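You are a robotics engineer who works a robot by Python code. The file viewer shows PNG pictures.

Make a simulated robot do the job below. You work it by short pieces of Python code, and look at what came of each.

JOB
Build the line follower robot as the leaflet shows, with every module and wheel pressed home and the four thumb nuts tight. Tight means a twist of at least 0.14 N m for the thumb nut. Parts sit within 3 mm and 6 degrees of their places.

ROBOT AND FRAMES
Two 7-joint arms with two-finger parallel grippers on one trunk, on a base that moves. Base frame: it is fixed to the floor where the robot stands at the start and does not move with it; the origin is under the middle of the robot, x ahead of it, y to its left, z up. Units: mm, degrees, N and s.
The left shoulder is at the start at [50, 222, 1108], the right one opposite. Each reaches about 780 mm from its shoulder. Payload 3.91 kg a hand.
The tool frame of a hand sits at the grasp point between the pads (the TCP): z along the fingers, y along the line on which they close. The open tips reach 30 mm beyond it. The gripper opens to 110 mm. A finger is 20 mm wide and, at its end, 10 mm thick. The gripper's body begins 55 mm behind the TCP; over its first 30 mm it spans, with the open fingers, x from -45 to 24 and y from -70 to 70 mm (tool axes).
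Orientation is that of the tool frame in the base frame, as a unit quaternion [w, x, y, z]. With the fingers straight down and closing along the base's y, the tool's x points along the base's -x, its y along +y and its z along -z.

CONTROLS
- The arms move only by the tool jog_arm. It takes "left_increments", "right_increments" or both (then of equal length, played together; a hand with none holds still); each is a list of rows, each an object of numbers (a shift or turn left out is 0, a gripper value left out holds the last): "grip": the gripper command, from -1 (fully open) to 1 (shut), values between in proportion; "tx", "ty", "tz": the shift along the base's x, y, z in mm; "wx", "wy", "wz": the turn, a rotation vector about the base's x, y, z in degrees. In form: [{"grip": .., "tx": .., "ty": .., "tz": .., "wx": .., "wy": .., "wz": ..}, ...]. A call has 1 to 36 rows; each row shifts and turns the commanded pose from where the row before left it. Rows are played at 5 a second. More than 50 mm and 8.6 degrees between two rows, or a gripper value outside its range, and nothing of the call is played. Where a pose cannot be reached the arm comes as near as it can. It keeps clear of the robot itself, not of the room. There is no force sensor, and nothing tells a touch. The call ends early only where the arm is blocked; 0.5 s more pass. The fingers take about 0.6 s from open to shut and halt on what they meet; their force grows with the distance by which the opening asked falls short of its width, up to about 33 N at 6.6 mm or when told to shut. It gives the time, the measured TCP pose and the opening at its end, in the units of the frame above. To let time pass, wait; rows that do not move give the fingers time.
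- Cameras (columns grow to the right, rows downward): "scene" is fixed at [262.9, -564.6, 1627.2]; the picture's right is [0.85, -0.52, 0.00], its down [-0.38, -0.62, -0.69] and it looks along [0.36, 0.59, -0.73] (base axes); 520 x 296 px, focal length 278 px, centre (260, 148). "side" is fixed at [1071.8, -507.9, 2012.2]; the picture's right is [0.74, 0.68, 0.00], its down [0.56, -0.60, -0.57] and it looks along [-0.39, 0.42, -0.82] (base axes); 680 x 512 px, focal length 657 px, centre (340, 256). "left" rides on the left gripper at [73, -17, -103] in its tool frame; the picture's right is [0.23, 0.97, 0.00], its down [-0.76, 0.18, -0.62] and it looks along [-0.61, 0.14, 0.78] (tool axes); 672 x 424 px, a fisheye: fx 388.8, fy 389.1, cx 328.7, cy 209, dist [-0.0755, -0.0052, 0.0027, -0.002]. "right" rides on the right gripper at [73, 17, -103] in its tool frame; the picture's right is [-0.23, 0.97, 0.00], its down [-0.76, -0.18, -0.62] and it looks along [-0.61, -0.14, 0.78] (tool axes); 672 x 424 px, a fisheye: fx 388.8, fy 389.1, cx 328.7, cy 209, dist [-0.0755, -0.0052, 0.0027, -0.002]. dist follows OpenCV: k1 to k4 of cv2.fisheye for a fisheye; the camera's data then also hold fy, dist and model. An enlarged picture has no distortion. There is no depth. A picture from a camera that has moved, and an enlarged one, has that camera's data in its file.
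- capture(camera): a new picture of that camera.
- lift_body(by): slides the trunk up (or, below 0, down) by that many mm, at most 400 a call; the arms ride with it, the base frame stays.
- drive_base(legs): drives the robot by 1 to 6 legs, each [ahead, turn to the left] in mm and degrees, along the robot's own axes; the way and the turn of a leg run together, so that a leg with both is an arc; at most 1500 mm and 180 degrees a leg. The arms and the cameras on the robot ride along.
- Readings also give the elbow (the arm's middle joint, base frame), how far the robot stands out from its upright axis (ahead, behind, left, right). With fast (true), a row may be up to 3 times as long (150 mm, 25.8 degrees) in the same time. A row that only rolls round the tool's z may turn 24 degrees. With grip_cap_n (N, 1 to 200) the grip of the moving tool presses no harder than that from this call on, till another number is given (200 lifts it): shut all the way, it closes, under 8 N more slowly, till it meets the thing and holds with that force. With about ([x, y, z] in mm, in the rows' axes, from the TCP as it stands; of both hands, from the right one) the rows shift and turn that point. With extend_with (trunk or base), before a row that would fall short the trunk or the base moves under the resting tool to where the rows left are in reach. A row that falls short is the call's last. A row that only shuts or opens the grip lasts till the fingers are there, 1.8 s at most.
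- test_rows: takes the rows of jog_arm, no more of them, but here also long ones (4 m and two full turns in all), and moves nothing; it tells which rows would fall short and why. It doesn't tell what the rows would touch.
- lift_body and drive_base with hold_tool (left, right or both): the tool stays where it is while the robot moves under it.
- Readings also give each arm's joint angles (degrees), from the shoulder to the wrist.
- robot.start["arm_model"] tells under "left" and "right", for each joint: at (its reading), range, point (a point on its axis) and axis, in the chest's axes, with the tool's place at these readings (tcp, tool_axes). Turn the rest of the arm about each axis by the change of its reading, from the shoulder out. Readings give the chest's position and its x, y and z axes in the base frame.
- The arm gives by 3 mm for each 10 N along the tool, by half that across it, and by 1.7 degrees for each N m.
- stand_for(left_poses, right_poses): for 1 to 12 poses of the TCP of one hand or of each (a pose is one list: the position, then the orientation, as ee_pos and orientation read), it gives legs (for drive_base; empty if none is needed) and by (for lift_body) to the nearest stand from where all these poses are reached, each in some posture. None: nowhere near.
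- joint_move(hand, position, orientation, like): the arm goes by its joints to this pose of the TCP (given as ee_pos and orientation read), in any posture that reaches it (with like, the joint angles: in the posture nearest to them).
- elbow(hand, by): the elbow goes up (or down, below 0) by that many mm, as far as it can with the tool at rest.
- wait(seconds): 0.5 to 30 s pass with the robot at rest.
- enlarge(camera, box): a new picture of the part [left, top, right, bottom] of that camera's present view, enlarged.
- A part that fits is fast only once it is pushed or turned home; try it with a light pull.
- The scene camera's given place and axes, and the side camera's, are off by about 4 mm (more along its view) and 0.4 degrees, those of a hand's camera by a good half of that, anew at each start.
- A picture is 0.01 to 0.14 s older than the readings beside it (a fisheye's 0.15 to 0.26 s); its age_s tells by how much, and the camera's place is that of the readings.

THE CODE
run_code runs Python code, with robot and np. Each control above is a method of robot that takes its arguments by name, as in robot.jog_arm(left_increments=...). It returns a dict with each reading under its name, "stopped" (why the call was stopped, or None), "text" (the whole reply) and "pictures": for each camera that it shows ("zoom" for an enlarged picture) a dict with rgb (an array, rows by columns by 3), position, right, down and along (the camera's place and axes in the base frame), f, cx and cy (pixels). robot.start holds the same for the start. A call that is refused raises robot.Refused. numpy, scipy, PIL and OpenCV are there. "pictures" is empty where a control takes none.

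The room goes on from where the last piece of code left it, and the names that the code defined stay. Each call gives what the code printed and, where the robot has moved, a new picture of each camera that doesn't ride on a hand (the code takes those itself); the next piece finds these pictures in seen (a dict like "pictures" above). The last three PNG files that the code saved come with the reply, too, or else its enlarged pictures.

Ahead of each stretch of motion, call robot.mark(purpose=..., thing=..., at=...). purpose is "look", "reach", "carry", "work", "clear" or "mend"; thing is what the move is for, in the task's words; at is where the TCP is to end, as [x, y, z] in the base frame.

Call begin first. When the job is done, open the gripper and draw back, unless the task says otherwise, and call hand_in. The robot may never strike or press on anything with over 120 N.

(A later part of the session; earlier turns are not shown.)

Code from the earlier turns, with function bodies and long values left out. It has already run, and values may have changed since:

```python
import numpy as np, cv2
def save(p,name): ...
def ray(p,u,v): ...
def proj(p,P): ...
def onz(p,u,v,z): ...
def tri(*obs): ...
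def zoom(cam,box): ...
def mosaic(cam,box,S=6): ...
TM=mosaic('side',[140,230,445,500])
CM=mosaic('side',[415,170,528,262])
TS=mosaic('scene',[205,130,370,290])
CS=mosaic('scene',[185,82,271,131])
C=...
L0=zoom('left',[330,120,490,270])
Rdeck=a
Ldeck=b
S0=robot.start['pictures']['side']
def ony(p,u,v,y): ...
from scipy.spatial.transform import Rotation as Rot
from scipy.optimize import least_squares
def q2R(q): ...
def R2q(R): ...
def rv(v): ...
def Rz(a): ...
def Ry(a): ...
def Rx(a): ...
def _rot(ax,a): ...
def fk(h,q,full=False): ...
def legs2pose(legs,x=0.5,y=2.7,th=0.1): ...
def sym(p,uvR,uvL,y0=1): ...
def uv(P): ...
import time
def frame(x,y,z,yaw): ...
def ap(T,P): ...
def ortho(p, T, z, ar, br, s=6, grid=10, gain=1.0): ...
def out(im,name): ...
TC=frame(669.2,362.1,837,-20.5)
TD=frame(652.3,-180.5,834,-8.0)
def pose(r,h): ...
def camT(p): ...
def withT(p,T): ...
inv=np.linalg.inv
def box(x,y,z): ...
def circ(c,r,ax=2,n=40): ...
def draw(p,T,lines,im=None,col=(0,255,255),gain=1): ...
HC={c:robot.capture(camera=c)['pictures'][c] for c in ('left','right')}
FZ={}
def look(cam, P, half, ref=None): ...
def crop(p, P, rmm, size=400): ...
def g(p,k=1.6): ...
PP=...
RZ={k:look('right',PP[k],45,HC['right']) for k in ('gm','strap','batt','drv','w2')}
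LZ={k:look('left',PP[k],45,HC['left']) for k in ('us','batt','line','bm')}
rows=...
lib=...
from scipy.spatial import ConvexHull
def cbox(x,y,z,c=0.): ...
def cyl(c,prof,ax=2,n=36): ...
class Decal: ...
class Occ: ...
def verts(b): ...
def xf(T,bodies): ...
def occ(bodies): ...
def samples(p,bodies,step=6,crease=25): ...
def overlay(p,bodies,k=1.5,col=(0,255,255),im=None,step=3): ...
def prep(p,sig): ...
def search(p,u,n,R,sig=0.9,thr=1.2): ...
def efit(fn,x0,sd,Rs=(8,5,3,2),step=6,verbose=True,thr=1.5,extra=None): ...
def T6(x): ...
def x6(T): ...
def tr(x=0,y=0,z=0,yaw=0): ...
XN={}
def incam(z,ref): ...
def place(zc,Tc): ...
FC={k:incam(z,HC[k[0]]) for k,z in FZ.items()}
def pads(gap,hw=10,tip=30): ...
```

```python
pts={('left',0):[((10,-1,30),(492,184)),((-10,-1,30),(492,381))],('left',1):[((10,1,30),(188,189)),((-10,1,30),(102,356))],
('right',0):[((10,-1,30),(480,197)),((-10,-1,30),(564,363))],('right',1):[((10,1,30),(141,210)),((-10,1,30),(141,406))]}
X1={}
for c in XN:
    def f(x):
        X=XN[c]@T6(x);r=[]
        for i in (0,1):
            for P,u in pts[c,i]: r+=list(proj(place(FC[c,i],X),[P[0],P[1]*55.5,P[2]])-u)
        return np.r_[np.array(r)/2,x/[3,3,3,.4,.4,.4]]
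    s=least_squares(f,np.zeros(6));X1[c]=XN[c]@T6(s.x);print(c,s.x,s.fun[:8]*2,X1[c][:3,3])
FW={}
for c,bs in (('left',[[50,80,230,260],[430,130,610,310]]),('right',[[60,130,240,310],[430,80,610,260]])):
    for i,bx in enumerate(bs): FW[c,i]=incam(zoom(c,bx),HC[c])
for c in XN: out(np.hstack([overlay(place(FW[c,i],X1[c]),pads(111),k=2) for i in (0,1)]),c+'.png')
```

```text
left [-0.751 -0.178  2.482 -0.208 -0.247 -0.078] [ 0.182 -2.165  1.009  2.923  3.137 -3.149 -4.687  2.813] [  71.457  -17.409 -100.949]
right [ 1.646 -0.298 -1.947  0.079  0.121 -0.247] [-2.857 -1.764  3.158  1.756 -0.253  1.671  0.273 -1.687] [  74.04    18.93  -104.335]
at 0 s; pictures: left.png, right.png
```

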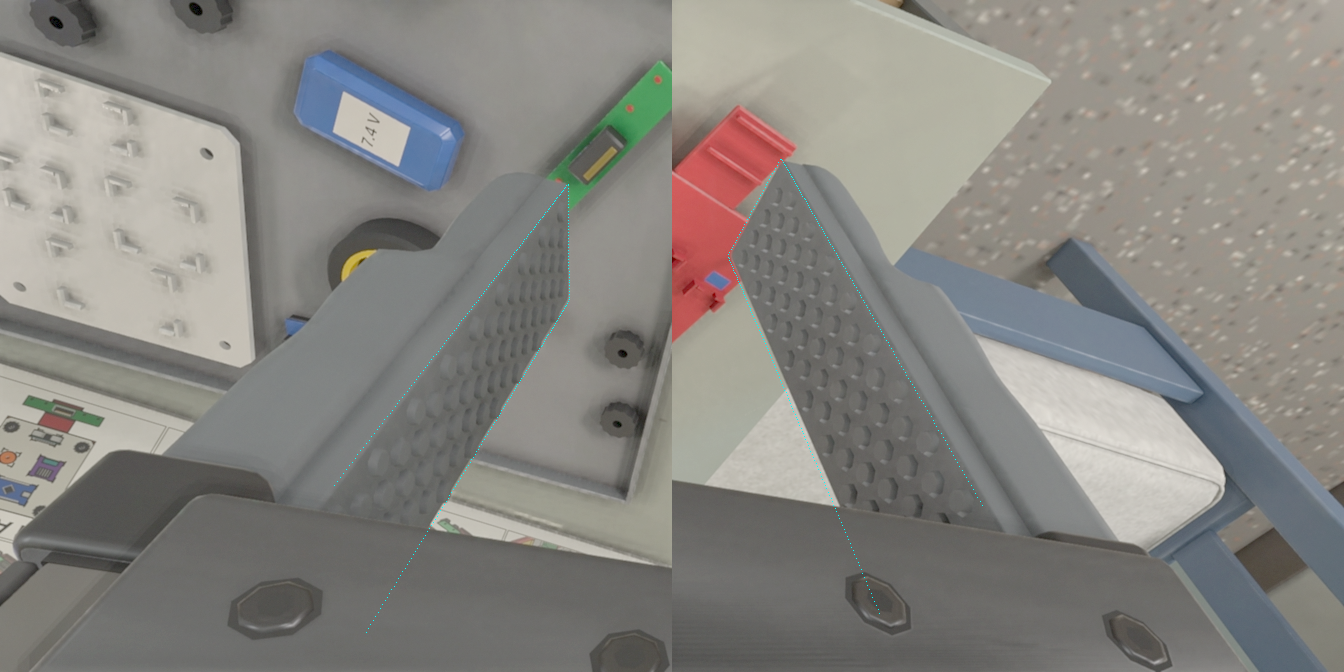

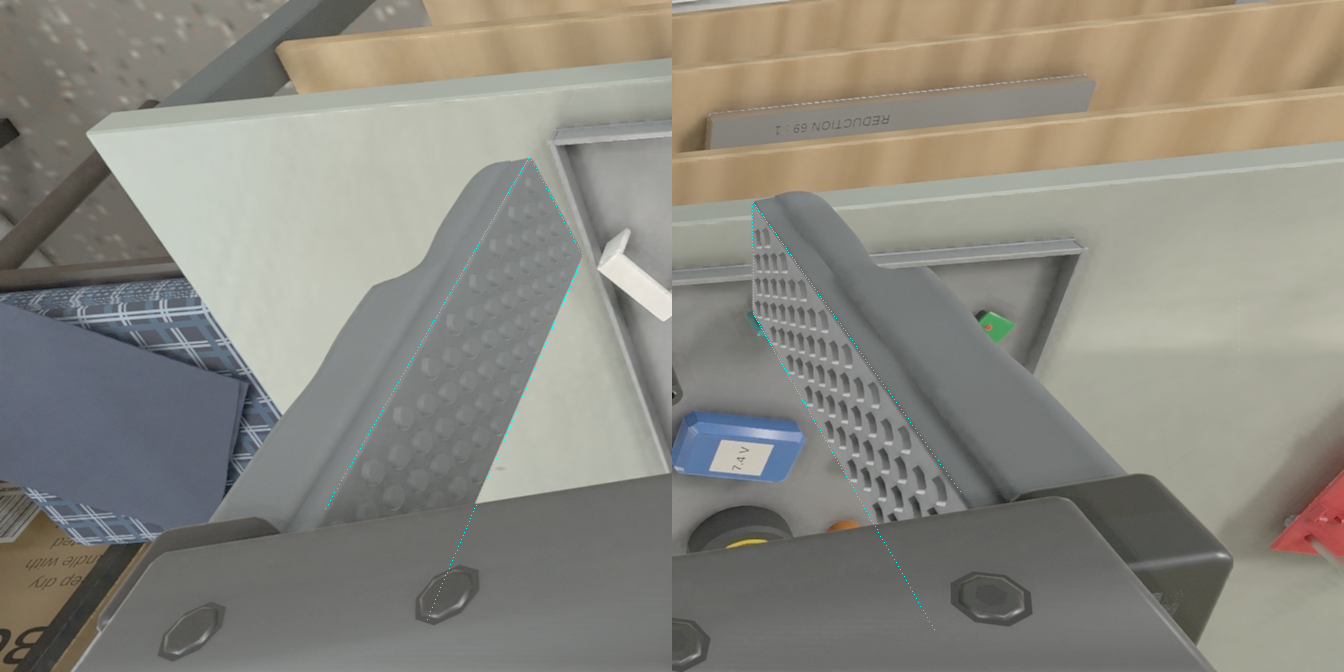

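```python
SC={'left':[(98,259),(214,286),(497,321),(566,322)],'right':[(100,316),(168,313),(429,281),(539,258)]}
SZ={}
rows=[]
for c in SC:
    row=[]
    for i,(u,v) in enumerate(SC[c]):
        z=incam(zoom(c,[u-30,v-30,u+30,v+30]),HC[c]);SZ[c,i]=z;row.append(cv2.resize(g(z,2),(336,336),interpolation=cv2.INTER_AREA))
    rows.append(np.hstack(row))
out(np.vstack(rows),'a.png');print(z['rgb'].shape,z['f'])
```

```text
(672, 672, 3) 2506.8
at 0 s; pictures: a.png
```

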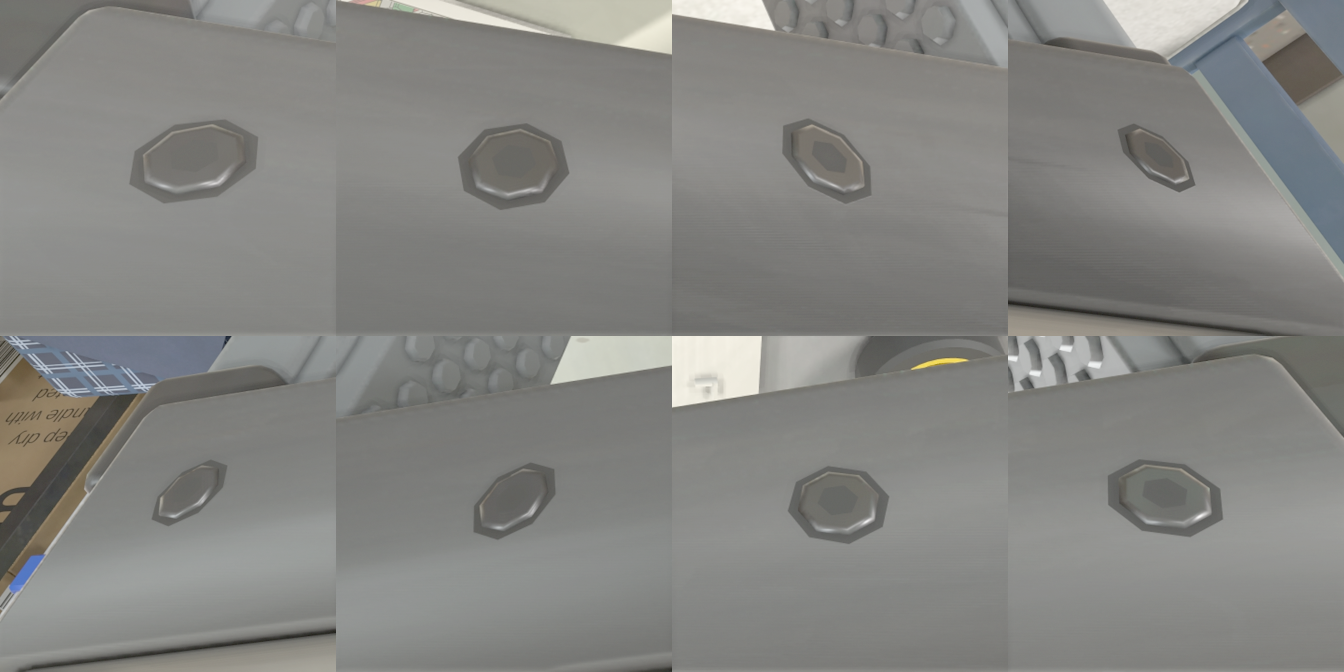

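```python
SP={'left':[(194.3,160.8),(178,166),(155.5,160.5),(149.3,157)],'right':[(189,156),(178.7,164.5),(167,168),(157.3,161.8)]}
for c in SC:
    for i in range(4):
        q=place(SZ[c,i],X1[c]);d=ray(q,SP[c][i][0]*2,SP[c][i][1]*2);print(c,i,q['position']+d*(22-q['position'][0])/d[0])
    q=place(SZ[c,1],X1[c]);d=ray(q,*((672,108) if c=='left' else (672,62)));print(q['position']+d*(22-q['position'][0])/d[0])
```

```text
left 0 [ 22.    -46.106 -63.039]
left 1 [ 22.    -24.671 -63.01 ]
left 2 [ 22.     27.13  -62.959]
left 3 [ 22.     48.37  -62.901]
[ 22.    -18.516 -54.36 ]
right 0 [ 22.    -47.31  -62.454]
right 1 [ 22.    -26.295 -62.488]
right 2 [ 22.     24.878 -62.436]
right 3 [ 22.     46.04  -62.466]
[ 22.    -19.114 -54.151]
at 0 s; pictures: none, as the robot has not moved
```

```python
def edgepts(p,P0,P1,R=6,n=60):
    t=np.linspace(0.05,0.95,n);P=np.outer(1-t,P0)+np.outer(t,P1);u=proj(p,P);d=proj(p,P+(np.array(P1)-P0)*1e-4)-u;d/=np.linalg.norm(d,axis=1)[:,None];nn=np.stack([-d[:,1],d[:,0]],1)
    k=(u>8).all(1)&(u[:,0]<p['rgb'].shape[1]-8)&(u[:,1]<p['rgb'].shape[0]-8);u=u[k];nn=nn[k]
    if not len(u): return np.zeros((0,2))
    s,w=search(p,u,nn,R);return (u+nn*s[:,None])[w>0.25]
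def linedist(p,P0,P1,U):
    a,b=proj(p,np.array([P0,P1],float));d=(b-a)/np.linalg.norm(b-a);return (U-a)@np.array([-d[1],d[0]])
def glines(s,hg,hw,rz,tp=0):
    return {'far':((-hw,s*hg,30),(-hw-tp,s*hg,-14)),'tip':((-hw,s*hg,30),(hw,s*hg,30)),'rail':((22,s*50,rz),(22,s*10,rz))}
EP={}
for c in XN:
    for i,s in ((0,-1),(1,1)):
        for k,(P0,P1) in glines(s,55.5,10,-54.3).items(): EP[c,i,k]=edgepts(place(FW[c,i],X1[c]),P0,P1,8)
def f(x,sep=False):
    hg,hw,rz,sx,sz,y1,y2=x[12:19];r={}
    for j,c in enumerate(XN):
        X=XN[c]@T6(x[6*j:6*j+6])
        for i,s in ((0,-1),(1,1)):
            for k,(P0,P1) in glines(s,hg,hw,rz).items(): r[c,i,k]=linedist(place(FW[c,i],X),P0,P1,EP[c,i,k])/3
            r[c,i,'c']=(proj(place(FC[c,i],X),[hw,s*hg,30])-pts[c,i][0][1])/4
        for i,y in enumerate((-y1,-y2,y2,y1)): r[c,i,'s']=(proj(place(SZ[c,i],X),[sx,y,sz])-np.array(SP[c][i])*2)/2
        r[c]=x[6*j:6*j+6]/[2,2,2,.3,.3,.3]
    r['p']=np.array([(hg-55.4)/.3,(hw-10)/.4,(sx-22)/2])
    return r if sep else np.concatenate(list(r.values()))
s=least_squares(f,np.r_[np.zeros(12),55.5,10,-54.3,22,-63,47,26],loss='soft_l1')
print(s.x);print(np.sqrt(np.diag(inv(s.jac.T@s.jac))))
print({k:(len(v),round(float(np.median(abs(v))),2)) for k,v in f(s.x,True).items()})
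XC={c:XN[c]@T6(s.x[6*j:6*j+6]) for j,c in enumerate(XN)}
for c in XC: print(XC[c])
```

```text
[ -1.596   0.017   3.373  -0.067   0.     -0.037   2.029  -0.019  -1.873   0.078  -0.052  -0.192  55.424   9.676 -54.328  23.398 -63.939  45.234
  24.8  ]
[0.235 0.395 0.77  0.158 0.085 0.038 0.245 0.41  0.797 0.161 0.086 0.041 0.286 0.115 0.419 0.397 0.549 0.367 0.209]
{('left', 0, 'far'): (60, 0.16), ('left', 0, 'tip'): (60, 0.08), ('left', 0, 'rail'): (39, 0.05), ('left', 0, 'c'): (2, 0.08), ('left', 1, 'far'): (60, 0.02), ('left', 1, 'tip'): (60, 0.04), ('left', 1, 'rail'): (56, 0.18), ('left', 1, 'c'): (2, 0.68), ('left', 0, 's'): (2, 0.42), ('left', 1, 's'): (2, 0.15), ('left', 2, 's'): (2, 0.43), ('left', 3, 's'): (2, 0.12), 'left': (6, 0.17), ('right', 0, 'far'): (60, 0.02), ('right', 0, 'tip'): (60, 0.12), ('right', 0, 'rail'): (60, 0.1), ('right', 0, 'c'): (2, 0.22), ('right', 1, 'far'): (60, 0.44), ('right', 1, 'tip'): (59, 0.43), ('right', 1, 'rail'): (35, 0.09), ('right', 1, 'c'): (2, 0.13), ('right', 0, 's'): (2, 0.39), ('right', 1, 's'): (2, 0.21), ('right', 2, 's'): (2, 0.2), ('right', 3, 's'): (2, 0.3), 'right': (6, 0.45), 'p': (3, 0.7)}
[[   0.228   -0.76    -0.608   70.574]
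 [   0.974    0.178    0.143  -18.07 ]
 [  -0.      -0.625    0.781 -100.374]
 [   0.       0.       0.       1.   ]]
[[  -0.224   -0.762   -0.608   73.697]
 [   0.975   -0.173   -0.141   19.243]
 [   0.002   -0.624    0.782 -104.451]
 [   0.       0.       0.       1.   ]]
at 0 s; pictures: none, as the robot has not moved
```

```python
lib2=r'''
def seat(ca,cb,la,lb,h,L=10,w=2):
    B=[]
    for sa in (1,-1):
        for sb in (1,-1):
            B.append(cbox(sorted((ca+sa*(la+w),ca+sa*(la+w-L))),sorted((cb+sb*lb,cb+sb*(lb+w))),(0,h)))
            B.append(cbox(sorted((ca+sa*(la+w),ca+sa*la)),sorted((cb+sb*(lb+w-L),cb+sb*(lb+0.1))),(0,h-0.01)))
    return B
def rect(a,b,z,n=(0,0,1)): return Decal([[a[0],b[0],z],[a[1],b[0],z],[a[1],b[1],z],[a[0],b[1],z]],n)
POSTS={'FR':(-58,50),'FL':(-58,-50),'RR':(58,50),'RL':(58,-50)}
CD=dict(pa=72,pb=63,th=3.5,ta=120.5,tb=21.5,ph=47,pr=2.5,ma=7.7,mla=33.3,mlb=10.5,mh=4,ba=0,bla=35.3,blb=18.3,bh=5,r1=-119,r2=-97.2,rh=2.5,sb=24.2,qa=-34.3)
def m_chassis(d=None,seats=True):
    d={**CD,**(d or {})}
    B=[cbox((-d['pa'],d['pa']),(-d['pb'],d['pb']),(-d['th'],0)),cbox((-d['ta'],-d['pa']),(-d['tb'],d['tb']),(-d['th'],-0.01))]
    for a,b in POSTS.values(): B.append(cyl([a,b,0],[(d['pr'],0),(d['pr'],d['ph']-1.5),(d['pr']-0.9,d['ph'])],n=24))
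    for s in (1,-1): B.append(rect((d['qa']-4,d['qa']+4),(s*50-7,s*50+7),0.1))
    if seats:
        for s in (1,-1): B+=seat(d['ma'],s*50,d['mla'],d['mlb'],d['mh'])+[cbox((-8.5,8.5),(s*d['sb']-1,s*d['sb']+1),(0,d['rh']))]
        B+=seat(d['ba'],0,d['bla'],d['blb'],d['bh'])
        B+=[cbox((r-1,r+1),(-20,20),(0,d['rh'])) for r in (d['r1'],d['r2'])]
    return B
DD=dict(pa=72,pb=63,th=3.5,ch=6,hr=3,h=3,ua=-57,ula=10.3,ulb=17,da=-10,db=24,dla=18.3,dlb=17.3,ca=39,cla=17.3,clb=27,za=-9.5,zb=-30,zl=12)
def m_deck(d=None,seats=True):
    d={**DD,**(d or {})};a,b,c=d['pa'],d['pb'],d['ch']
    V=np.array([[sa*x,sb*y,z] for sa in(1,-1) for sb in (1,-1) for x,y in((a,b-c),(a-c,b)) for z in (0,-d['th'])])
    B=[V]+[Decal(cyl([x,y,0],[(d['hr'],0.02)],n=24),[0,0,1]) for x,y in POSTS.values()]
    if seats: B+=seat(d['ua'],0,d['ula'],d['ulb'],d['h'],9)+seat(d['da'],d['db'],d['dla'],d['dlb'],d['h'])+seat(d['ca'],0,d['cla'],d['clb'],d['h'])+seat(d['za'],d['zb'],d['zl'],d['zl'],d['h'],9)
    return B
def m_grip(gap):
    h=gap/2;B=[cbox((-23.4,23.4),(-57,57),(-110,-54.3))]
    for s in (1,-1): B+=[cbox((-10.5,10.5),sorted((s*(h-0.1),s*(h+10.5))),(-55,30.4)),cbox((-12,12),sorted((s*(h+1),s*(h+16))),(-55,5))]
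    return occ(B)
def corr(p,C):
    # C: correction in the world, applied to a picture's camera
    return withT(p,C@camT(p))
def about(P,x):
    return tr(*P)@T6(x)@tr(*(-np.asarray(P,float)))
'''
open('lib2.py','w').write(lib2); exec(lib2)
def hand0(z,c): return place(incam(z,HC[c]),pose(robot.start,c)@XC[c])
L0h,Ldh,Rdh=hand0(L0,'left'),hand0(Ldeck,'left'),hand0(Rdeck,'right')
print('deck holes')
for (a_,b_),l,r in [(C['h1'],(486,313),(541,305)),(C['h4'],(213,224),(121,332))]:
    print(tri((TM,*a_),(TS,*b_)),tri((Ldh,*l),(Rdh,*r)))
print(tri((Ldh,315,163),(Rdh,292,188)),tri((Ldh,473,149),(Rdh,556,67)))
def pnp(p,Pm,U,T0):
    s=least_squares(lambda x:(proj(p,ap(T0@T6(x),Pm))-U).ravel(),np.zeros(6));return T0@T6(s.x),np.abs(s.fun).max()
T,e=pnp(L0h,[[-58,-50,47],[58,-50,47],[58,50,47],[-34.3,-50,0],[-34.3,50,0],[72,-63,0],[-72,-63,0],[-120.5,21.5,0],[-120.5,-21.5,0]],np.array([(325,268),(108,493),(319,600),(256,244),(463,369),(54,418),(305,141),(587,160),(497,94)]),TC);print(x6(T),e)
T,e=pnp(Ldh,[[-58,50,0],[-58,-50,0],[58,-50,0],[58,50,0]],np.array([(486,313),(213,224),(273,465),(506,531)]),TD);print(x6(T),e)
```

```text
deck holes
(array([ 601.527, -122.881,  833.475]), [0.43, 0.43]) (array([ 602.884, -120.46 ,  836.147]), [0.76, 0.76])
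(array([ 588.304, -221.985,  834.125]), [0.5, 0.5]) (array([ 588.496, -218.544,  837.15 ]), [0.89, 0.89])
(array([ 554.303, -171.207,  836.758]), [0.56, 0.56]) (array([ 534.49 , -109.744,  836.453]), [0.81, 0.81])
[674.74  364.904 838.85    0.327  -0.027 -20.523] 3.7799862329678433
[ 654.453 -179.123  835.703   -0.098   -0.028   -7.975] 0.4059739036040355
at 0 s; pictures: none, as the robot has not moved
```

```python
TCh,_=pnp(L0h,[[-58,-50,47],[58,-50,47],[58,50,47],[-34.3,-50,0],[-34.3,50,0],[72,-63,0],[-72,-63,0],[-120.5,21.5,0],[-120.5,-21.5,0]],np.array([(325,268),(108,493),(319,600),(256,244),(463,369),(54,418),(305,141),(587,160),(497,94)]),TC)
gl=xf(pose(robot.start,'left'),m_grip(110)); gr=xf(pose(robot.start,'right'),m_grip(110))
keys=['pa','pb','th','ta','tb','ph','pr','qa','ma','mla','mlb','mh','ba','bla','blb','bh','r1','r2','rh','sb']
TCs=TC@tr(-0.7,0.7,0.8)
def fn(x):
    B=m_chassis(dict(zip(keys,x[18:])))
    return [(CM,xf(TCs@T6(x[:6]),B)),(CS,xf(TCs@T6(x[6:12]),B)),(L0h,xf(TCh@T6(x[12:18]),B)+gl)]
t0=time.time()
x=efit(fn,np.r_[np.zeros(18),[CD[k] for k in keys]],np.r_[[3,3,3,.4,.4,.5]*3,np.ones(len(keys))*0.7],Rs=(6,4,3,2,2),step=4)
print(time.time()-t0,x[:18],dict(zip(keys,np.round(x[18:],1))))
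CD.update(zip(keys,map(float,x[18:])))
PC=[(CM,TCs@T6(x[:6])),(CS,TCs@T6(x[6:12])),(L0h,TCh@T6(x[12:18]))]
V=fn(x); out(np.hstack([overlay(crop(p,TC[:3,3]+[-10,5,10],105,800),B) for p,B in (V[0],V[2])]),'a.png')
```

```text
fit [(1550, 1653, 0.35), (740, 786, 0.45), (1520, 1638, 0.41)] sd [0.61 0.6  1.05 0.09 0.09 0.05 0.13 1.47 1.15 0.17 0.15 0.13 0.23 0.29 0.47 0.11 0.09 0.05 0.08 0.08 0.13 0.17 0.09 0.25 0.05 0.12 0.08 0.08 0.07
 0.12 0.1  0.1  0.09 0.15 0.15 0.13 0.15 0.12]
2.6120405197143555 [-0.059 -0.642  0.134 -0.217  0.427  0.509  0.733 -1.331 -0.446 -0.094 -0.065  0.315 -0.261 -0.982  1.076 -0.435  0.304  0.185] {'pa': np.float64(72.5), 'pb': np.float64(63.0), 'th': np.float64(2.2), 'ta': np.float64(120.6), 'tb': np.float64(22.0), 'ph': np.float64(47.2), 'pr': np.float64(2.5), 'qa': np.float64(-33.5), 'ma': np.float64(8.1), 'mla': np.float64(32.8), 'mlb': np.float64(9.8), 'mh': np.float64(4.6), 'ba': np.float64(0.2), 'bla': np.float64(34.7), 'blb': np.float64(18.8), 'bh': np.float64(5.6), 'r1': np.float64(-119.6), 'r2': np.float64(-96.7), 'rh': np.float64(1.3), 'sb': np.float64(24.2)}
at 0 s; pictures: a.png
```

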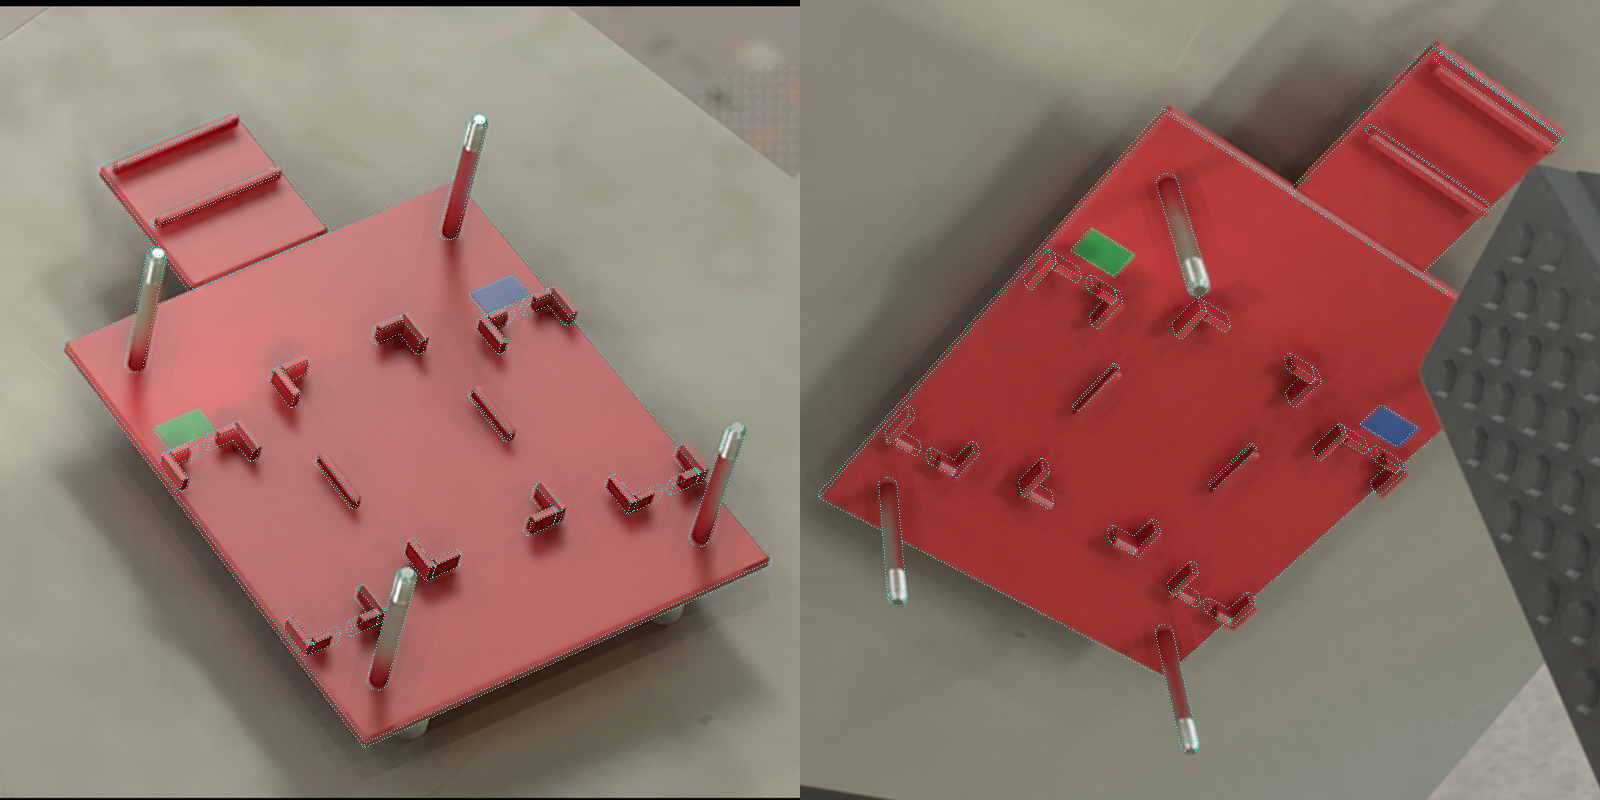

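```python
lib2=lib2.replace("def seat(ca,cb,la,lb,h,L=10,w=2):","def seat(ca,cb,la,lb,h,L=10,w=2,L2=None):").replace("cb+sb*(lb+w-L),","cb+sb*(lb+w-(L2 or L)),").replace("seat(d['ma'],s*50,d['mla'],d['mlb'],d['mh'])","seat(d['ma'],s*50,d['mla'],d['mlb'],d['mh'],L2=7)")
_CD=dict(CD);exec(lib2);CD.update(_CD);CD.update(r1=-119,r2=-97,rh=2.5,th=3)
Pm=[[-58,50,0],[58,50,0],[58,-50,0],[-58,-50,0]]
TD1=pnp(TM,Pm,np.array([C[k][0] for k in('h1','h2','h3','h4')]),TD)[0]
TD2=pnp(TS,Pm,np.array([C[k][1] for k in('h1','h2','h3','h4')]),TD)[0]
TD3=pnp(Ldh,Pm,np.array([(486,313),(506,531),(273,465),(213,224)]),TD)[0]
TD4=pnp(Rdh,[[-58,50,0],[-58,-50,0],[-72,57,0],[-66,63,0],[-72,-57,0],[-66,-63,0],[-28.5,42.5,3],[-22,-42,3]],np.array([(541,305),(121,332),(572,256),(598,273),(89,289),(64,306),(510,404),(163,441)]),TD)[0]
dk=['pa','pb','th','ch','hr','h','ua','ula','ulb','da','db','dla','dlb','ca','cla','clb','za','zb','zl']
T0s=[TD1,TD2,TD3,TD4];ps=[TM,TS,Ldh,Rdh]
def fn(x):
    B=m_deck(dict(zip(dk,x[24:])))
    return [(p,xf(T@T6(x[6*i:6*i+6]),B)+(gr if i==3 else gl if i==2 else [])) for i,(p,T) in enumerate(zip(ps,T0s))]
x=efit(fn,np.r_[np.zeros(24),[DD[k] for k in dk]],np.r_[[3,3,3,1,1,.5]*4,np.ones(len(dk))*0.7],Rs=(5,4,3,2,2),step=4)
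print(x[:24],{k:round(float(v),1) for k,v in zip(dk,x[24:])});DD.update(zip(dk,map(float,x[24:])))
PD=[(p,T@T6(x[6*i:6*i+6])) for i,(p,T) in enumerate(zip(ps,T0s))]
V=fn(x); out(np.hstack([overlay(crop(p,TD[:3,3],100,800),B,k=1) for p,B in (V[0],V[2])]),'a.png')
# bundle
cams=['side','scene','left','right']
PtsC=np.array([[a_,b_,z] for a_,b_ in POSTS.values() for z in (0,47)]+[[-120,0,0]])
PtsD=np.array([[-72,63,0],[-72,-63,0],[72,63,0],[72,-63,0],[0,0,0.]]); PtsD2=np.array([[-72,63,0],[-72,-63,0],[-25,63,0],[-25,-63,0.]])
OB=[(j,p,'C',PtsC,proj(p,ap(T,PtsC))) for j,(p,T) in enumerate(PC)]+[(j,p,'D',P,proj(p,ap(T,P))) for j,(p,T) in enumerate(PD) for P in [PtsD2 if j==3 else PtsD]]
free={k:[(0,TM,C[k][0]),(1,TS,C[k][1])] for k in('n1','n2','n3','n4','s1','s2','s3','s4','buz')}
free['n4']+=[(2,Ldh,(315,163)),(3,Rdh,(292,188))];free['n3']+=[(2,Ldh,(473,149)),(3,Rdh,(556,67))];free['s1']+=[(2,Ldh,(514,103))];free['s2']+=[(2,Ldh,(373,48)),(3,Rdh,(496,9))]
fk_=list(free);F0=np.array([tri((TM,*C[k][0]),(TS,*C[k][1]))[0] for k in fk_])
cpos=[TM['position'],TS['position'],Ldh['position'],Rdh['position']]
def f(x,sep=False):
    Cs=[about(cpos[j],x[6*j:6*j+6]) for j in range(4)];T={'C':TC@tr(*x[24:28]),'D':TD@tr(*x[28:32])};r=[]
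    for j,p,k,P,U in OB: r.append(((proj(corr(p,Cs[j]),ap(T[k],P))-U)/0.5).ravel())
    for i,k in enumerate(fk_):
        for j,p,u in free[k]: r.append((proj(corr(p,Cs[j]),F0[i]+x[32+3*i:35+3*i])-u)/1.)
    r.append(x[:24]/np.r_[[4,4,4,.4,.4,.4]*2,[.8,.8,.8,.15,.15,.15]*2])
    return r if sep else np.concatenate(r)
s=least_squares(f,np.zeros(32+3*len(fk_)));print(s.x[:24].reshape(4,6),s.x[24:32]);print([round(float(abs(r).max()),1) for r in f(s.x,True)])
CORR={c:about(cpos[j],s.x[6*j:6*j+6]) for j,c in enumerate(cams)}
TC=TC@tr(*s.x[24:28]);TD=TD@tr(*s.x[28:32]);print(x6(TC),x6(TD))
FP={k:F0[i]+s.x[32+3*i:35+3*i] for i,k in enumerate(fk_)};print(FP)
```

```text
fit [(1421, 1457, 0.54), (761, 813, 0.3), (1028, 1132, 0.28), (706, 833, 0.26)] sd [0.62 0.35 1.6  0.22 0.26 0.07 0.61 0.8  1.46 0.24 0.25 0.13 0.55 0.54 0.77 0.14 0.13 0.09 0.64 0.12 0.64 0.17 0.28 0.14 0.13 0.1  0.08 0.12 0.09
 0.09 0.13 0.08 0.07 0.1  0.08 0.09 0.08 0.12 0.09 0.09 0.1  0.1  0.06]
[-0.345 -0.163  0.335 -0.305  0.376  0.072  0.045  1.096 -1.908  0.164  0.317  0.273 -0.007 -0.877 -1.169 -0.034  0.286 -0.107 -0.782  0.277  0.884
  0.287  0.036  0.41 ] {'pa': 72.4, 'pb': 63.1, 'th': 4.0, 'ch': 6.1, 'hr': 2.9, 'h': 2.9, 'ua': -57.0, 'ula': 10.0, 'ulb': 16.8, 'da': -9.1, 'db': 23.8, 'dla': 18.2, 'dlb': 17.7, 'ca': 39.5, 'cla': 17.5, 'clb': 26.7, 'za': -9.1, 'zb': -29.9, 'zl': 12.0}
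[[-3.749 -0.443  7.56  -0.017 -0.415 -0.201]
 [ 1.687  0.301 -1.35   0.224 -0.161 -0.141]
 [ 0.155  0.035 -1.195  0.002 -0.222  0.151]
 [-0.072 -0.029  0.946 -0.092 -0.232 -0.051]] [4.957 4.837 2.925 0.284 3.865 2.679 1.373 0.109]
[1.1, 0.7, 0.8, 0.4, 1.3, 1.2, 0.4, 0.4, 0.5, 0.1, 0.1, 0.1, 0.4, 0.6, 0.3, 0.3, 0.5, 0.5, 0.3, 0.5, 0.6, 0.4, 0.8, 1.6, 1.2, 0.6, 0.1, 0.1, 0.3, 0.4, 0.3, 0.5, 1.9]
[675.537 364.895 839.925   0.      0.    -20.216] [ 656.5   -178.385  835.373    0.       0.      -7.891]
{'n1': array([675.506,  80.473, 835.945]), 'n2': array([726.235,  79.082, 836.277]), 'n3': array([ 537.913, -110.221,  835.025]), 'n4': array([ 558.31 , -172.232,  835.121]), 's1': array([509.638, -76.963, 858.498]), 's2': array([ 503.141, -121.845,  857.945]), 's3': array([ 651.175, -349.351,  859.174]), 's4': array([ 697.551, -355.684,  859.06 ]), 'buz': array([663.91 ,  28.473, 837.66 ])}
at 0 s; pictures: a.png
```

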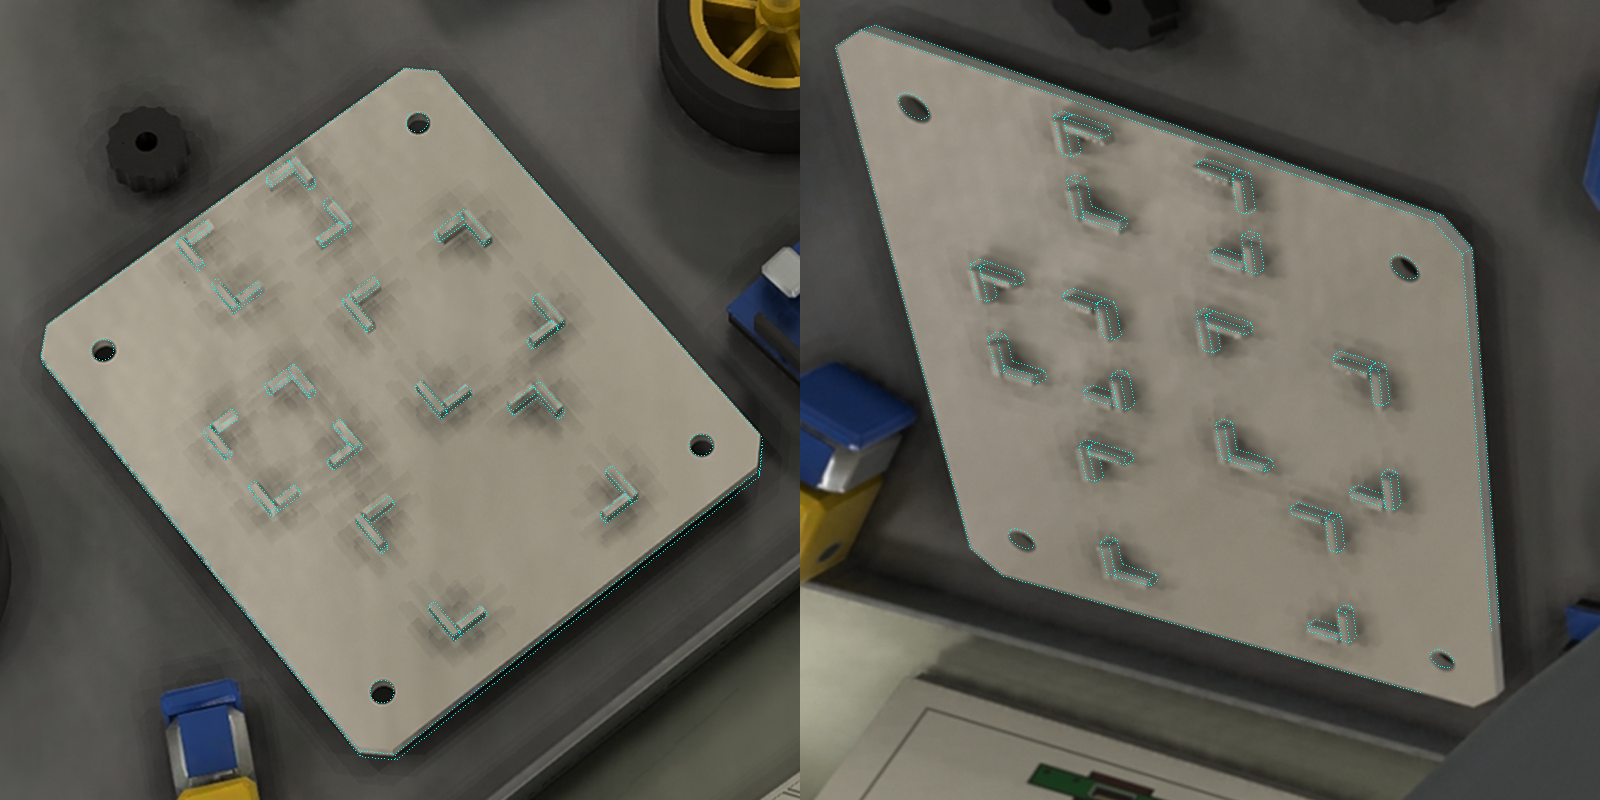

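```python
TMc,TSc=corr(TM,CORR['side']),corr(TS,CORR['scene'])
RZc={k:corr(hand0(z,'right'),CORR['right']) for k,z in RZ.items()}
LZc={k:corr(hand0(z,'left'),CORR['left']) for k,z in LZ.items()}
def T2(a,b): return tri((TMc,*a),(TSc,*b))
for k,a_,b_ in [('batt label',(989,461),(289,302)),('batt label',(1066,427),(283,260)),('batt label',(1094,474),(321,255)),('batt label',(1018,509),(328,296)),
 ('led',(1184,175),(131,184)),('led',(1194,220),(163,186)),('led',(1224,347),(250,192)),('led',(1235,396),(282,194)),
 ('strap',(175,898),(468,806)),('strap',(305,933),(519,722)),('strap',(285,977),(545,738)),('strap',(155,941),(499,822)),('strap foot',(296,1003),(540,762)),
 ('us',(878,296),(168,312)),('us',(990,243),(156,266)),('ctl',(1257,779),(512,240)),('ctl',(1184,846),(541,278)),('ctl',(1297,945),(613,246)),('ctl',(1365,875),(581,211)),('usb',(1231,810),(536,246)),('chip',(1283,866),(569,237)),
 ('drv',(443,676),(333,622)),('drv',(532,626),(313,567)),('drv',(489,554),(250,581)),
 ('gm patch',(477,826),(461,608)),('bm patch',(780,1180),(718,488)),('gm y',(385,828),(452,662)),('bm y',(793,1270),(778,489)),
 ('w1',(1226,582),(424,197)),('w1rim',(1226,607),(424,214)),('w2',(508,1008),(611,588)),('w2rim',(514,1029),(608,604)),('s1 foot',(834,460),(246,390)),('s4 foot',(613,1420),(836,615))]:
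    print(k,*T2(a_,b_))
```

```text
batt label [556.281 -46.592 839.758] [0.24, 0.24]
batt label [567.909 -20.137 843.147] [0.25, 0.25]
batt label [588.693 -28.505 844.164] [0.6, 0.6]
batt label [577.566 -54.649 840.772] [0.52, 0.52]
led [521.626  90.655 832.062] [0.01, 0.01]
led [537.852  78.287 832.517] [0.05, 0.05]
led [582.075  45.599 832.244] [0.19, 0.19]
led [598.378  33.462 832.167] [0.0, 0.0]
strap [ 477.546 -340.907  841.249] [0.7, 0.7]
strap [ 519.798 -321.846  845.826] [1.25, 1.25]
strap [ 526.032 -335.056  845.055] [0.62, 0.62]
strap [ 485.12  -354.818  842.744] [0.7, 0.7]
strap foot [ 524.723 -335.635  821.357] [1.33, 1.33]
us [487.82  -29.921 856.944] [2.07, 2.07]
us [499.235  12.611 849.347] [1.11, 1.11]
ctl [701.384 -69.696 828.267] [0.17, 0.17]
ctl [ 699.369 -102.911  827.463] [0.39, 0.39]
ctl [ 750.624 -105.761  829.308] [0.93, 0.93]
ctl [750.981 -72.978 829.536] [1.25, 1.25]
usb [705.569 -87.298 838.176] [0.12, 0.12]
chip [729.841 -88.926 833.053] [0.28, 0.28]
drv [ 475.248 -226.565  830.273] [0.2, 0.2]
drv [ 482.782 -193.869  829.016] [0.3, 0.3]
drv [ 450.922 -184.338  828.948] [0.52, 0.52]
gm patch [ 530.749 -258.753  842.928] [0.43, 0.43]
bm patch [ 687.475 -274.089  841.423] [0.11, 0.11]
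gm y [ 510.137 -280.047  844.355] [0.84, 0.84]
bm y [ 711.977 -292.291  845.491] [0.36, 0.36]
w1 [656.803 -36.396 863.177] [0.31, 0.31]
w1rim [657.427 -36.775 847.197] [0.21, 0.21]
w2 [ 593.145 -297.329  863.517] [0.15, 0.15]
w2rim [ 593.234 -297.864  847.703] [0.18, 0.18]
s1 foot [509.234 -76.871 823.772] [0.07, 0.07]
s4 foot [ 698.732 -356.825  825.268] [0.08, 0.08]
at 0 s; pictures: none, as the robot has not moved
```

```python
lib3=r'''
DIM={}
DIM['motor']=dict(L=32.5,w=9.5,h=22,x1=-6,c=2,sw=9.5,sh=20.5,sc=3.5,x2=-26.5,cw=9.5,chh=21,hx=21,hz=11)
def m_motor(d=None,side=0):
    d={**DIM['motor'],**(d or {})}
    B=[cbox((d['x1'],d['L']),(-d['w'],d['w']),(0,d['h']),d['c']),cbox((d['x2']-0.5,d['x1']+0.5),(-d['sw'],d['sw']),(0.5,d['sh']),d['sc']),cbox((-d['L'],d['x2']),(-d['cw'],d['cw']),(0,d['chh']),d['c'])]
    if side: B.append(Decal(cyl([d['hx'],0,d['hz']],[(3.2,side*(d['w']+0.1))],ax=1,n=20),[0,side,0]))
    return B
DIM['batt']=dict(L=34,w=17.5,h=18.5,c=4,ll=14,lw=11.5,lx=0)
def m_batt(d=None):
    d={**DIM['batt'],**(d or {})}
    return [cbox((-d['L'],d['L']),(-d['w'],d['w']),(0,d['h']),d['c']),rect((d['lx']-d['ll'],d['lx']+d['ll']),(-d['lw'],d['lw']),d['h']+0.1)]
DIM['strap']=dict(L=22.5,w=7.5,h=21.5,t=2.2)
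def m_strap(d=None):
    d={**DIM['strap'],**(d or {})}   # x = chassis a, long along y
    return [cbox((-d['w'],d['w']),(-d['L'],d['L']),(d['h']-d['t'],d['h']))]+[cbox((-d['w'],d['w']),sorted((s*d['L'],s*(d['L']-d['t']))),(0,d['h']-d['t'])) for s in(1,-1)]
DIM['line']=dict(L=55,w=9,z0=6,z1=7.8,bl=15,bw=5.5,bh=17,bx=0,lx=-4)
def m_line(d=None):
    d={**DIM['line'],**(d or {})}
    return [cbox((-d['w'],d['w']),(-d['L'],d['L']),(d['z0'],d['z1'])),cbox((d['bx']-d['bw'],d['bx']+d['bw']),(-d['bl'],d['bl']),(d['z1'],d['bh']),1.2)]+[Decal(cyl([d['lx'],y,0],[(1.4,d['z1']+0.7)],n=12),[0,0,1]) for y in(-48,-27.5,27.5,48)]
DIM['drv']=dict(L=17.5,w=17,z0=3.5,z1=5.2,tx0=-15,tx1=-5,tw=11.5,th=15,hx0=0,hx1=14,hw=10,hh=19)
def m_drv(d=None):
    d={**DIM['drv'],**(d or {})}
    return [cbox((-d['L'],d['L']),(-d['w'],d['w']),(d['z0'],d['z1'])),cbox((-d['L'],d['L']),(-d['w'],d['w']),(0,d['z0']-0.01),0.8),cbox((d['tx0'],d['tx1']),(-d['tw'],d['tw']),(d['z1'],d['th']),1.5),Occ(cbox((d['hx0'],d['hx1']),(-d['hw'],d['hw']),(d['z1'],d['hh'])))]
DIM['ctl']=dict(L=26,w=17,z0=3.5,z1=5.2,hx=14,hl=20,hy=-3,hh=13.5,uy0=16,uy1=26,uw=5,uh=14)
def m_ctl(d=None):
    d={**DIM['ctl'],**(d or {})}
    return [cbox((-d['w'],d['w']),(-d['L'],d['L']),(d['z0'],d['z1'])),cbox((-d['w'],d['w']),(-d['L'],d['L']),(0,d['z0']-0.01),0.8),cbox((-d['uw'],d['uw']),(d['uy0'],d['uy1']),(d['z1'],d['uh']),1)]+[cbox((s*d['hx']-1.3,s*d['hx']+1.3),(d['hy']-d['hl'],d['hy']+d['hl']),(d['z1'],d['hh'])) for s in(1,-1)]
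DIM['us']=dict(fa=9.5,fb=16,fh=4,bx=4,bt=1,bl=23,bz0=6,bz1=27,cy=11.5,cz=16.5,cr=8,cx=-8)
def m_us(d=None):
    d={**DIM['us'],**(d or {})}
    return [cbox((-d['fa'],d['fa']),(-d['fb'],d['fb']),(0,d['fh']),0.6),cbox((d['bx']-d['bt'],d['bx']+d['bt']),(-d['bl'],d['bl']),(d['bz0'],d['bz1']))]+[cyl([0,s*d['cy'],d['cz']],[(d['cr']-1,d['cx']),(d['cr'],d['cx']+1),(d['cr'],d['bx']-d['bt'])],ax=0,n=24) for s in(1,-1)]
DIM['sp']=dict(r=6.5,h=35,ri=3)
def m_sp(d=None):
    d={**DIM['sp'],**(d or {})}
    return [cyl([0,0,0],[(d['r'],0),(d['r'],d['h'])]),Decal(cyl([0,0,0],[(d['ri'],d['h']+0.02)],n=24),[0,0,1])]
DIM['nut']=dict(r=10,h=12,ri=2.7)
def m_nut(d=None):
    d={**DIM['nut'],**(d or {})}
    return [cyl([0,0,0],[(d['r'],0),(d['r'],d['h'])]),Decal(cyl([0,0,0],[(d['ri'],d['h']+0.02)],n=24),[0,0,1])]
DIM['buz']=dict(r=11,h=14,c=0.8)
def m_buz(d=None):
    d={**DIM['buz'],**(d or {})}
    return [cyl([0,0,0],[(d['r'],0),(d['r'],d['h']-d['c']),(d['r']-d['c'],d['h'])]),Decal(cyl([0,0,0],[(1.9,d['h']+0.05)],n=16),[0,0,1])]
DIM['wh']=dict(r=32.5,h=24,c=2,rr=24,ri=21.3,hr=6,hh=30,pr=2.7,ph=40)
def m_wh(d=None):
    d={**DIM['wh'],**(d or {})};r,h,c=d['r'],d['h'],d['c']
    return [cyl([0,0,0],[(r-c,0),(r,c),(r,h-c),(r-c,h)],n=48),Decal(cyl([0,0,0],[(d['rr'],h+0.05)],n=48),[0,0,1]),Decal(cyl([0,0,0],[(d['ri'],h+0.05)],n=48),[0,0,1]),
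      cyl([0,0,0],[(d['hr'],h-2),(d['hr'],d['hh'])],n=24),cyl([0,0,0],[(d['pr'],d['hh']),(d['pr'],d['ph']-1),(d['pr']-0.8,d['ph'])],n=20)]
def fitdims(kind,insts,keys=None,sd=1.0,Rs=(8,6,4,3,2),zsd=0.5,show=None,rmm=45,size=420):
    """insts: list of (name, model function, [(picture, occluders)])"""
    keys=list(DIM[kind]) if keys is None else keys;n=len(insts)
    def fn(x):
        d=dict(zip(keys,x[4*n:]));o=[]
        for i,(nm,mf,views) in enumerate(insts):
            B=xf(OBJ[nm]@tr(*x[4*i:4*i+4]),mf(d));o+=[(p,B+oc) for p,oc in views]
        return o
    x=efit(fn,np.r_[np.zeros(4*n),[DIM[kind][k] for k in keys]],np.r_[[3,3,zsd,3]*n,np.ones(len(keys))*sd],Rs=Rs,step=3)
    V=fn(x);DIM[kind].update({k:round(float(v),2) for k,v in zip(keys,x[4*n:])});ims=[];j=0
    for i,(nm,mf,views) in enumerate(insts):
        OBJ[nm]=OBJ[nm]@tr(*x[4*i:4*i+4]);print(nm,x6(OBJ[nm])[[0,1,2,5]])
        for v in views:
            ims.append(overlay(crop(V[j][0],OBJ[nm][:3,3]+[0,0,10],rmm,size),V[j][1]));j+=1
    print(DIM[kind]);return ims
def grid(ims,n):
    ims=list(ims)
    while len(ims)%n: ims.append(np.zeros_like(ims[0]))
    return np.vstack([np.hstack(ims[i:i+n]) for i in range(0,len(ims),n)])
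'''
open('lib3.py','w').write(lib3); exec(lib3)
ZF=823.5
def ang(a,b): return float(np.degrees(np.arctan2(b[1]-a[1],b[0]-a[0])))
OBJ={}
def frompatch(p,y):
    p=np.array(p);y=np.array(y);a_=ang(p,y);return tr(*p,ZF,a_)@tr(16.3,0,0)
OBJ['gm']=frompatch((530.7,-258.8),(510.1,-280));OBJ['bm']=frompatch((687.5,-274.1),(712,-292.3))
OBJ['batt']=tr(572.6,-37.5,ZF,67);OBJ['strap']=tr(502,-338,ZF,-65.5);OBJ['line']=tr(560,62,ZF,-36.7+90)@tr(4,0,0)
F=[(TMc,[]),(TSc,[])]
ims=fitdims('motor',[('gm',lambda d:m_motor(d,-1),F+[(RZc['gm'],[])]),('bm',lambda d:m_motor(d,1),F+[(corr(Ldh,CORR['left']),[])])])
ims+=fitdims('batt',[('batt',m_batt,F+[(LZc['batt'],gl)])])
ims+=fitdims('strap',[('strap',m_strap,F+[(RZc['strap'],gr)])])
out(grid(ims,3),'a.png')
```

```text
fit [(565, 620, 0.57), (378, 386, 0.59), (922, 1006, 0.57), (615, 638, 0.49), (375, 385, 0.71), (448, 479, 0.72)] sd [0.05 0.03 0.09 0.1  0.06 0.04 0.11 0.1  0.05 0.03 0.11 0.06 0.04 0.05 0.12 0.05 0.07 0.09 0.17 0.19 0.22]
gm [ 519.534 -271.419  823.273 -133.184]
bm [ 701.332 -284.132  823.641  -34.806]
{'L': 32.12, 'w': 9.54, 'h': 22.18, 'x1': -5.96, 'c': 1.97, 'sw': 9.46, 'sh': 19.28, 'sc': 3.3, 'x2': -27.68, 'cw': 9.92, 'chh': 20.54, 'hx': 20.11, 'hz': 10.73}
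  fit [(581, 592, 0.34), (304, 321, 0.22), (843, 871, 0.19)] sd [0.04 0.03 0.11 0.08 0.04 0.04 0.12 0.05 0.06 0.05 0.07]
batt [572.577 -37.687 823.217  69.943]
{'L': 34.0, 'w': 18.46, 'h': 19.23, 'c': 4.21, 'll': 15.06, 'lw': 11.1, 'lx': -0.0}
  fit [(271, 281, 1.02), (188, 188, 0.63), (430, 472, 0.26)] sd [0.06 0.04 0.18 0.14 0.04 0.04 0.18 0.08]
strap [ 502.366 -338.143  823.321  -64.183]
{'L': 22.29, 'w': 7.76, 'h': 22.41, 't': 2.52}
at 0 s; pictures: a.png
```

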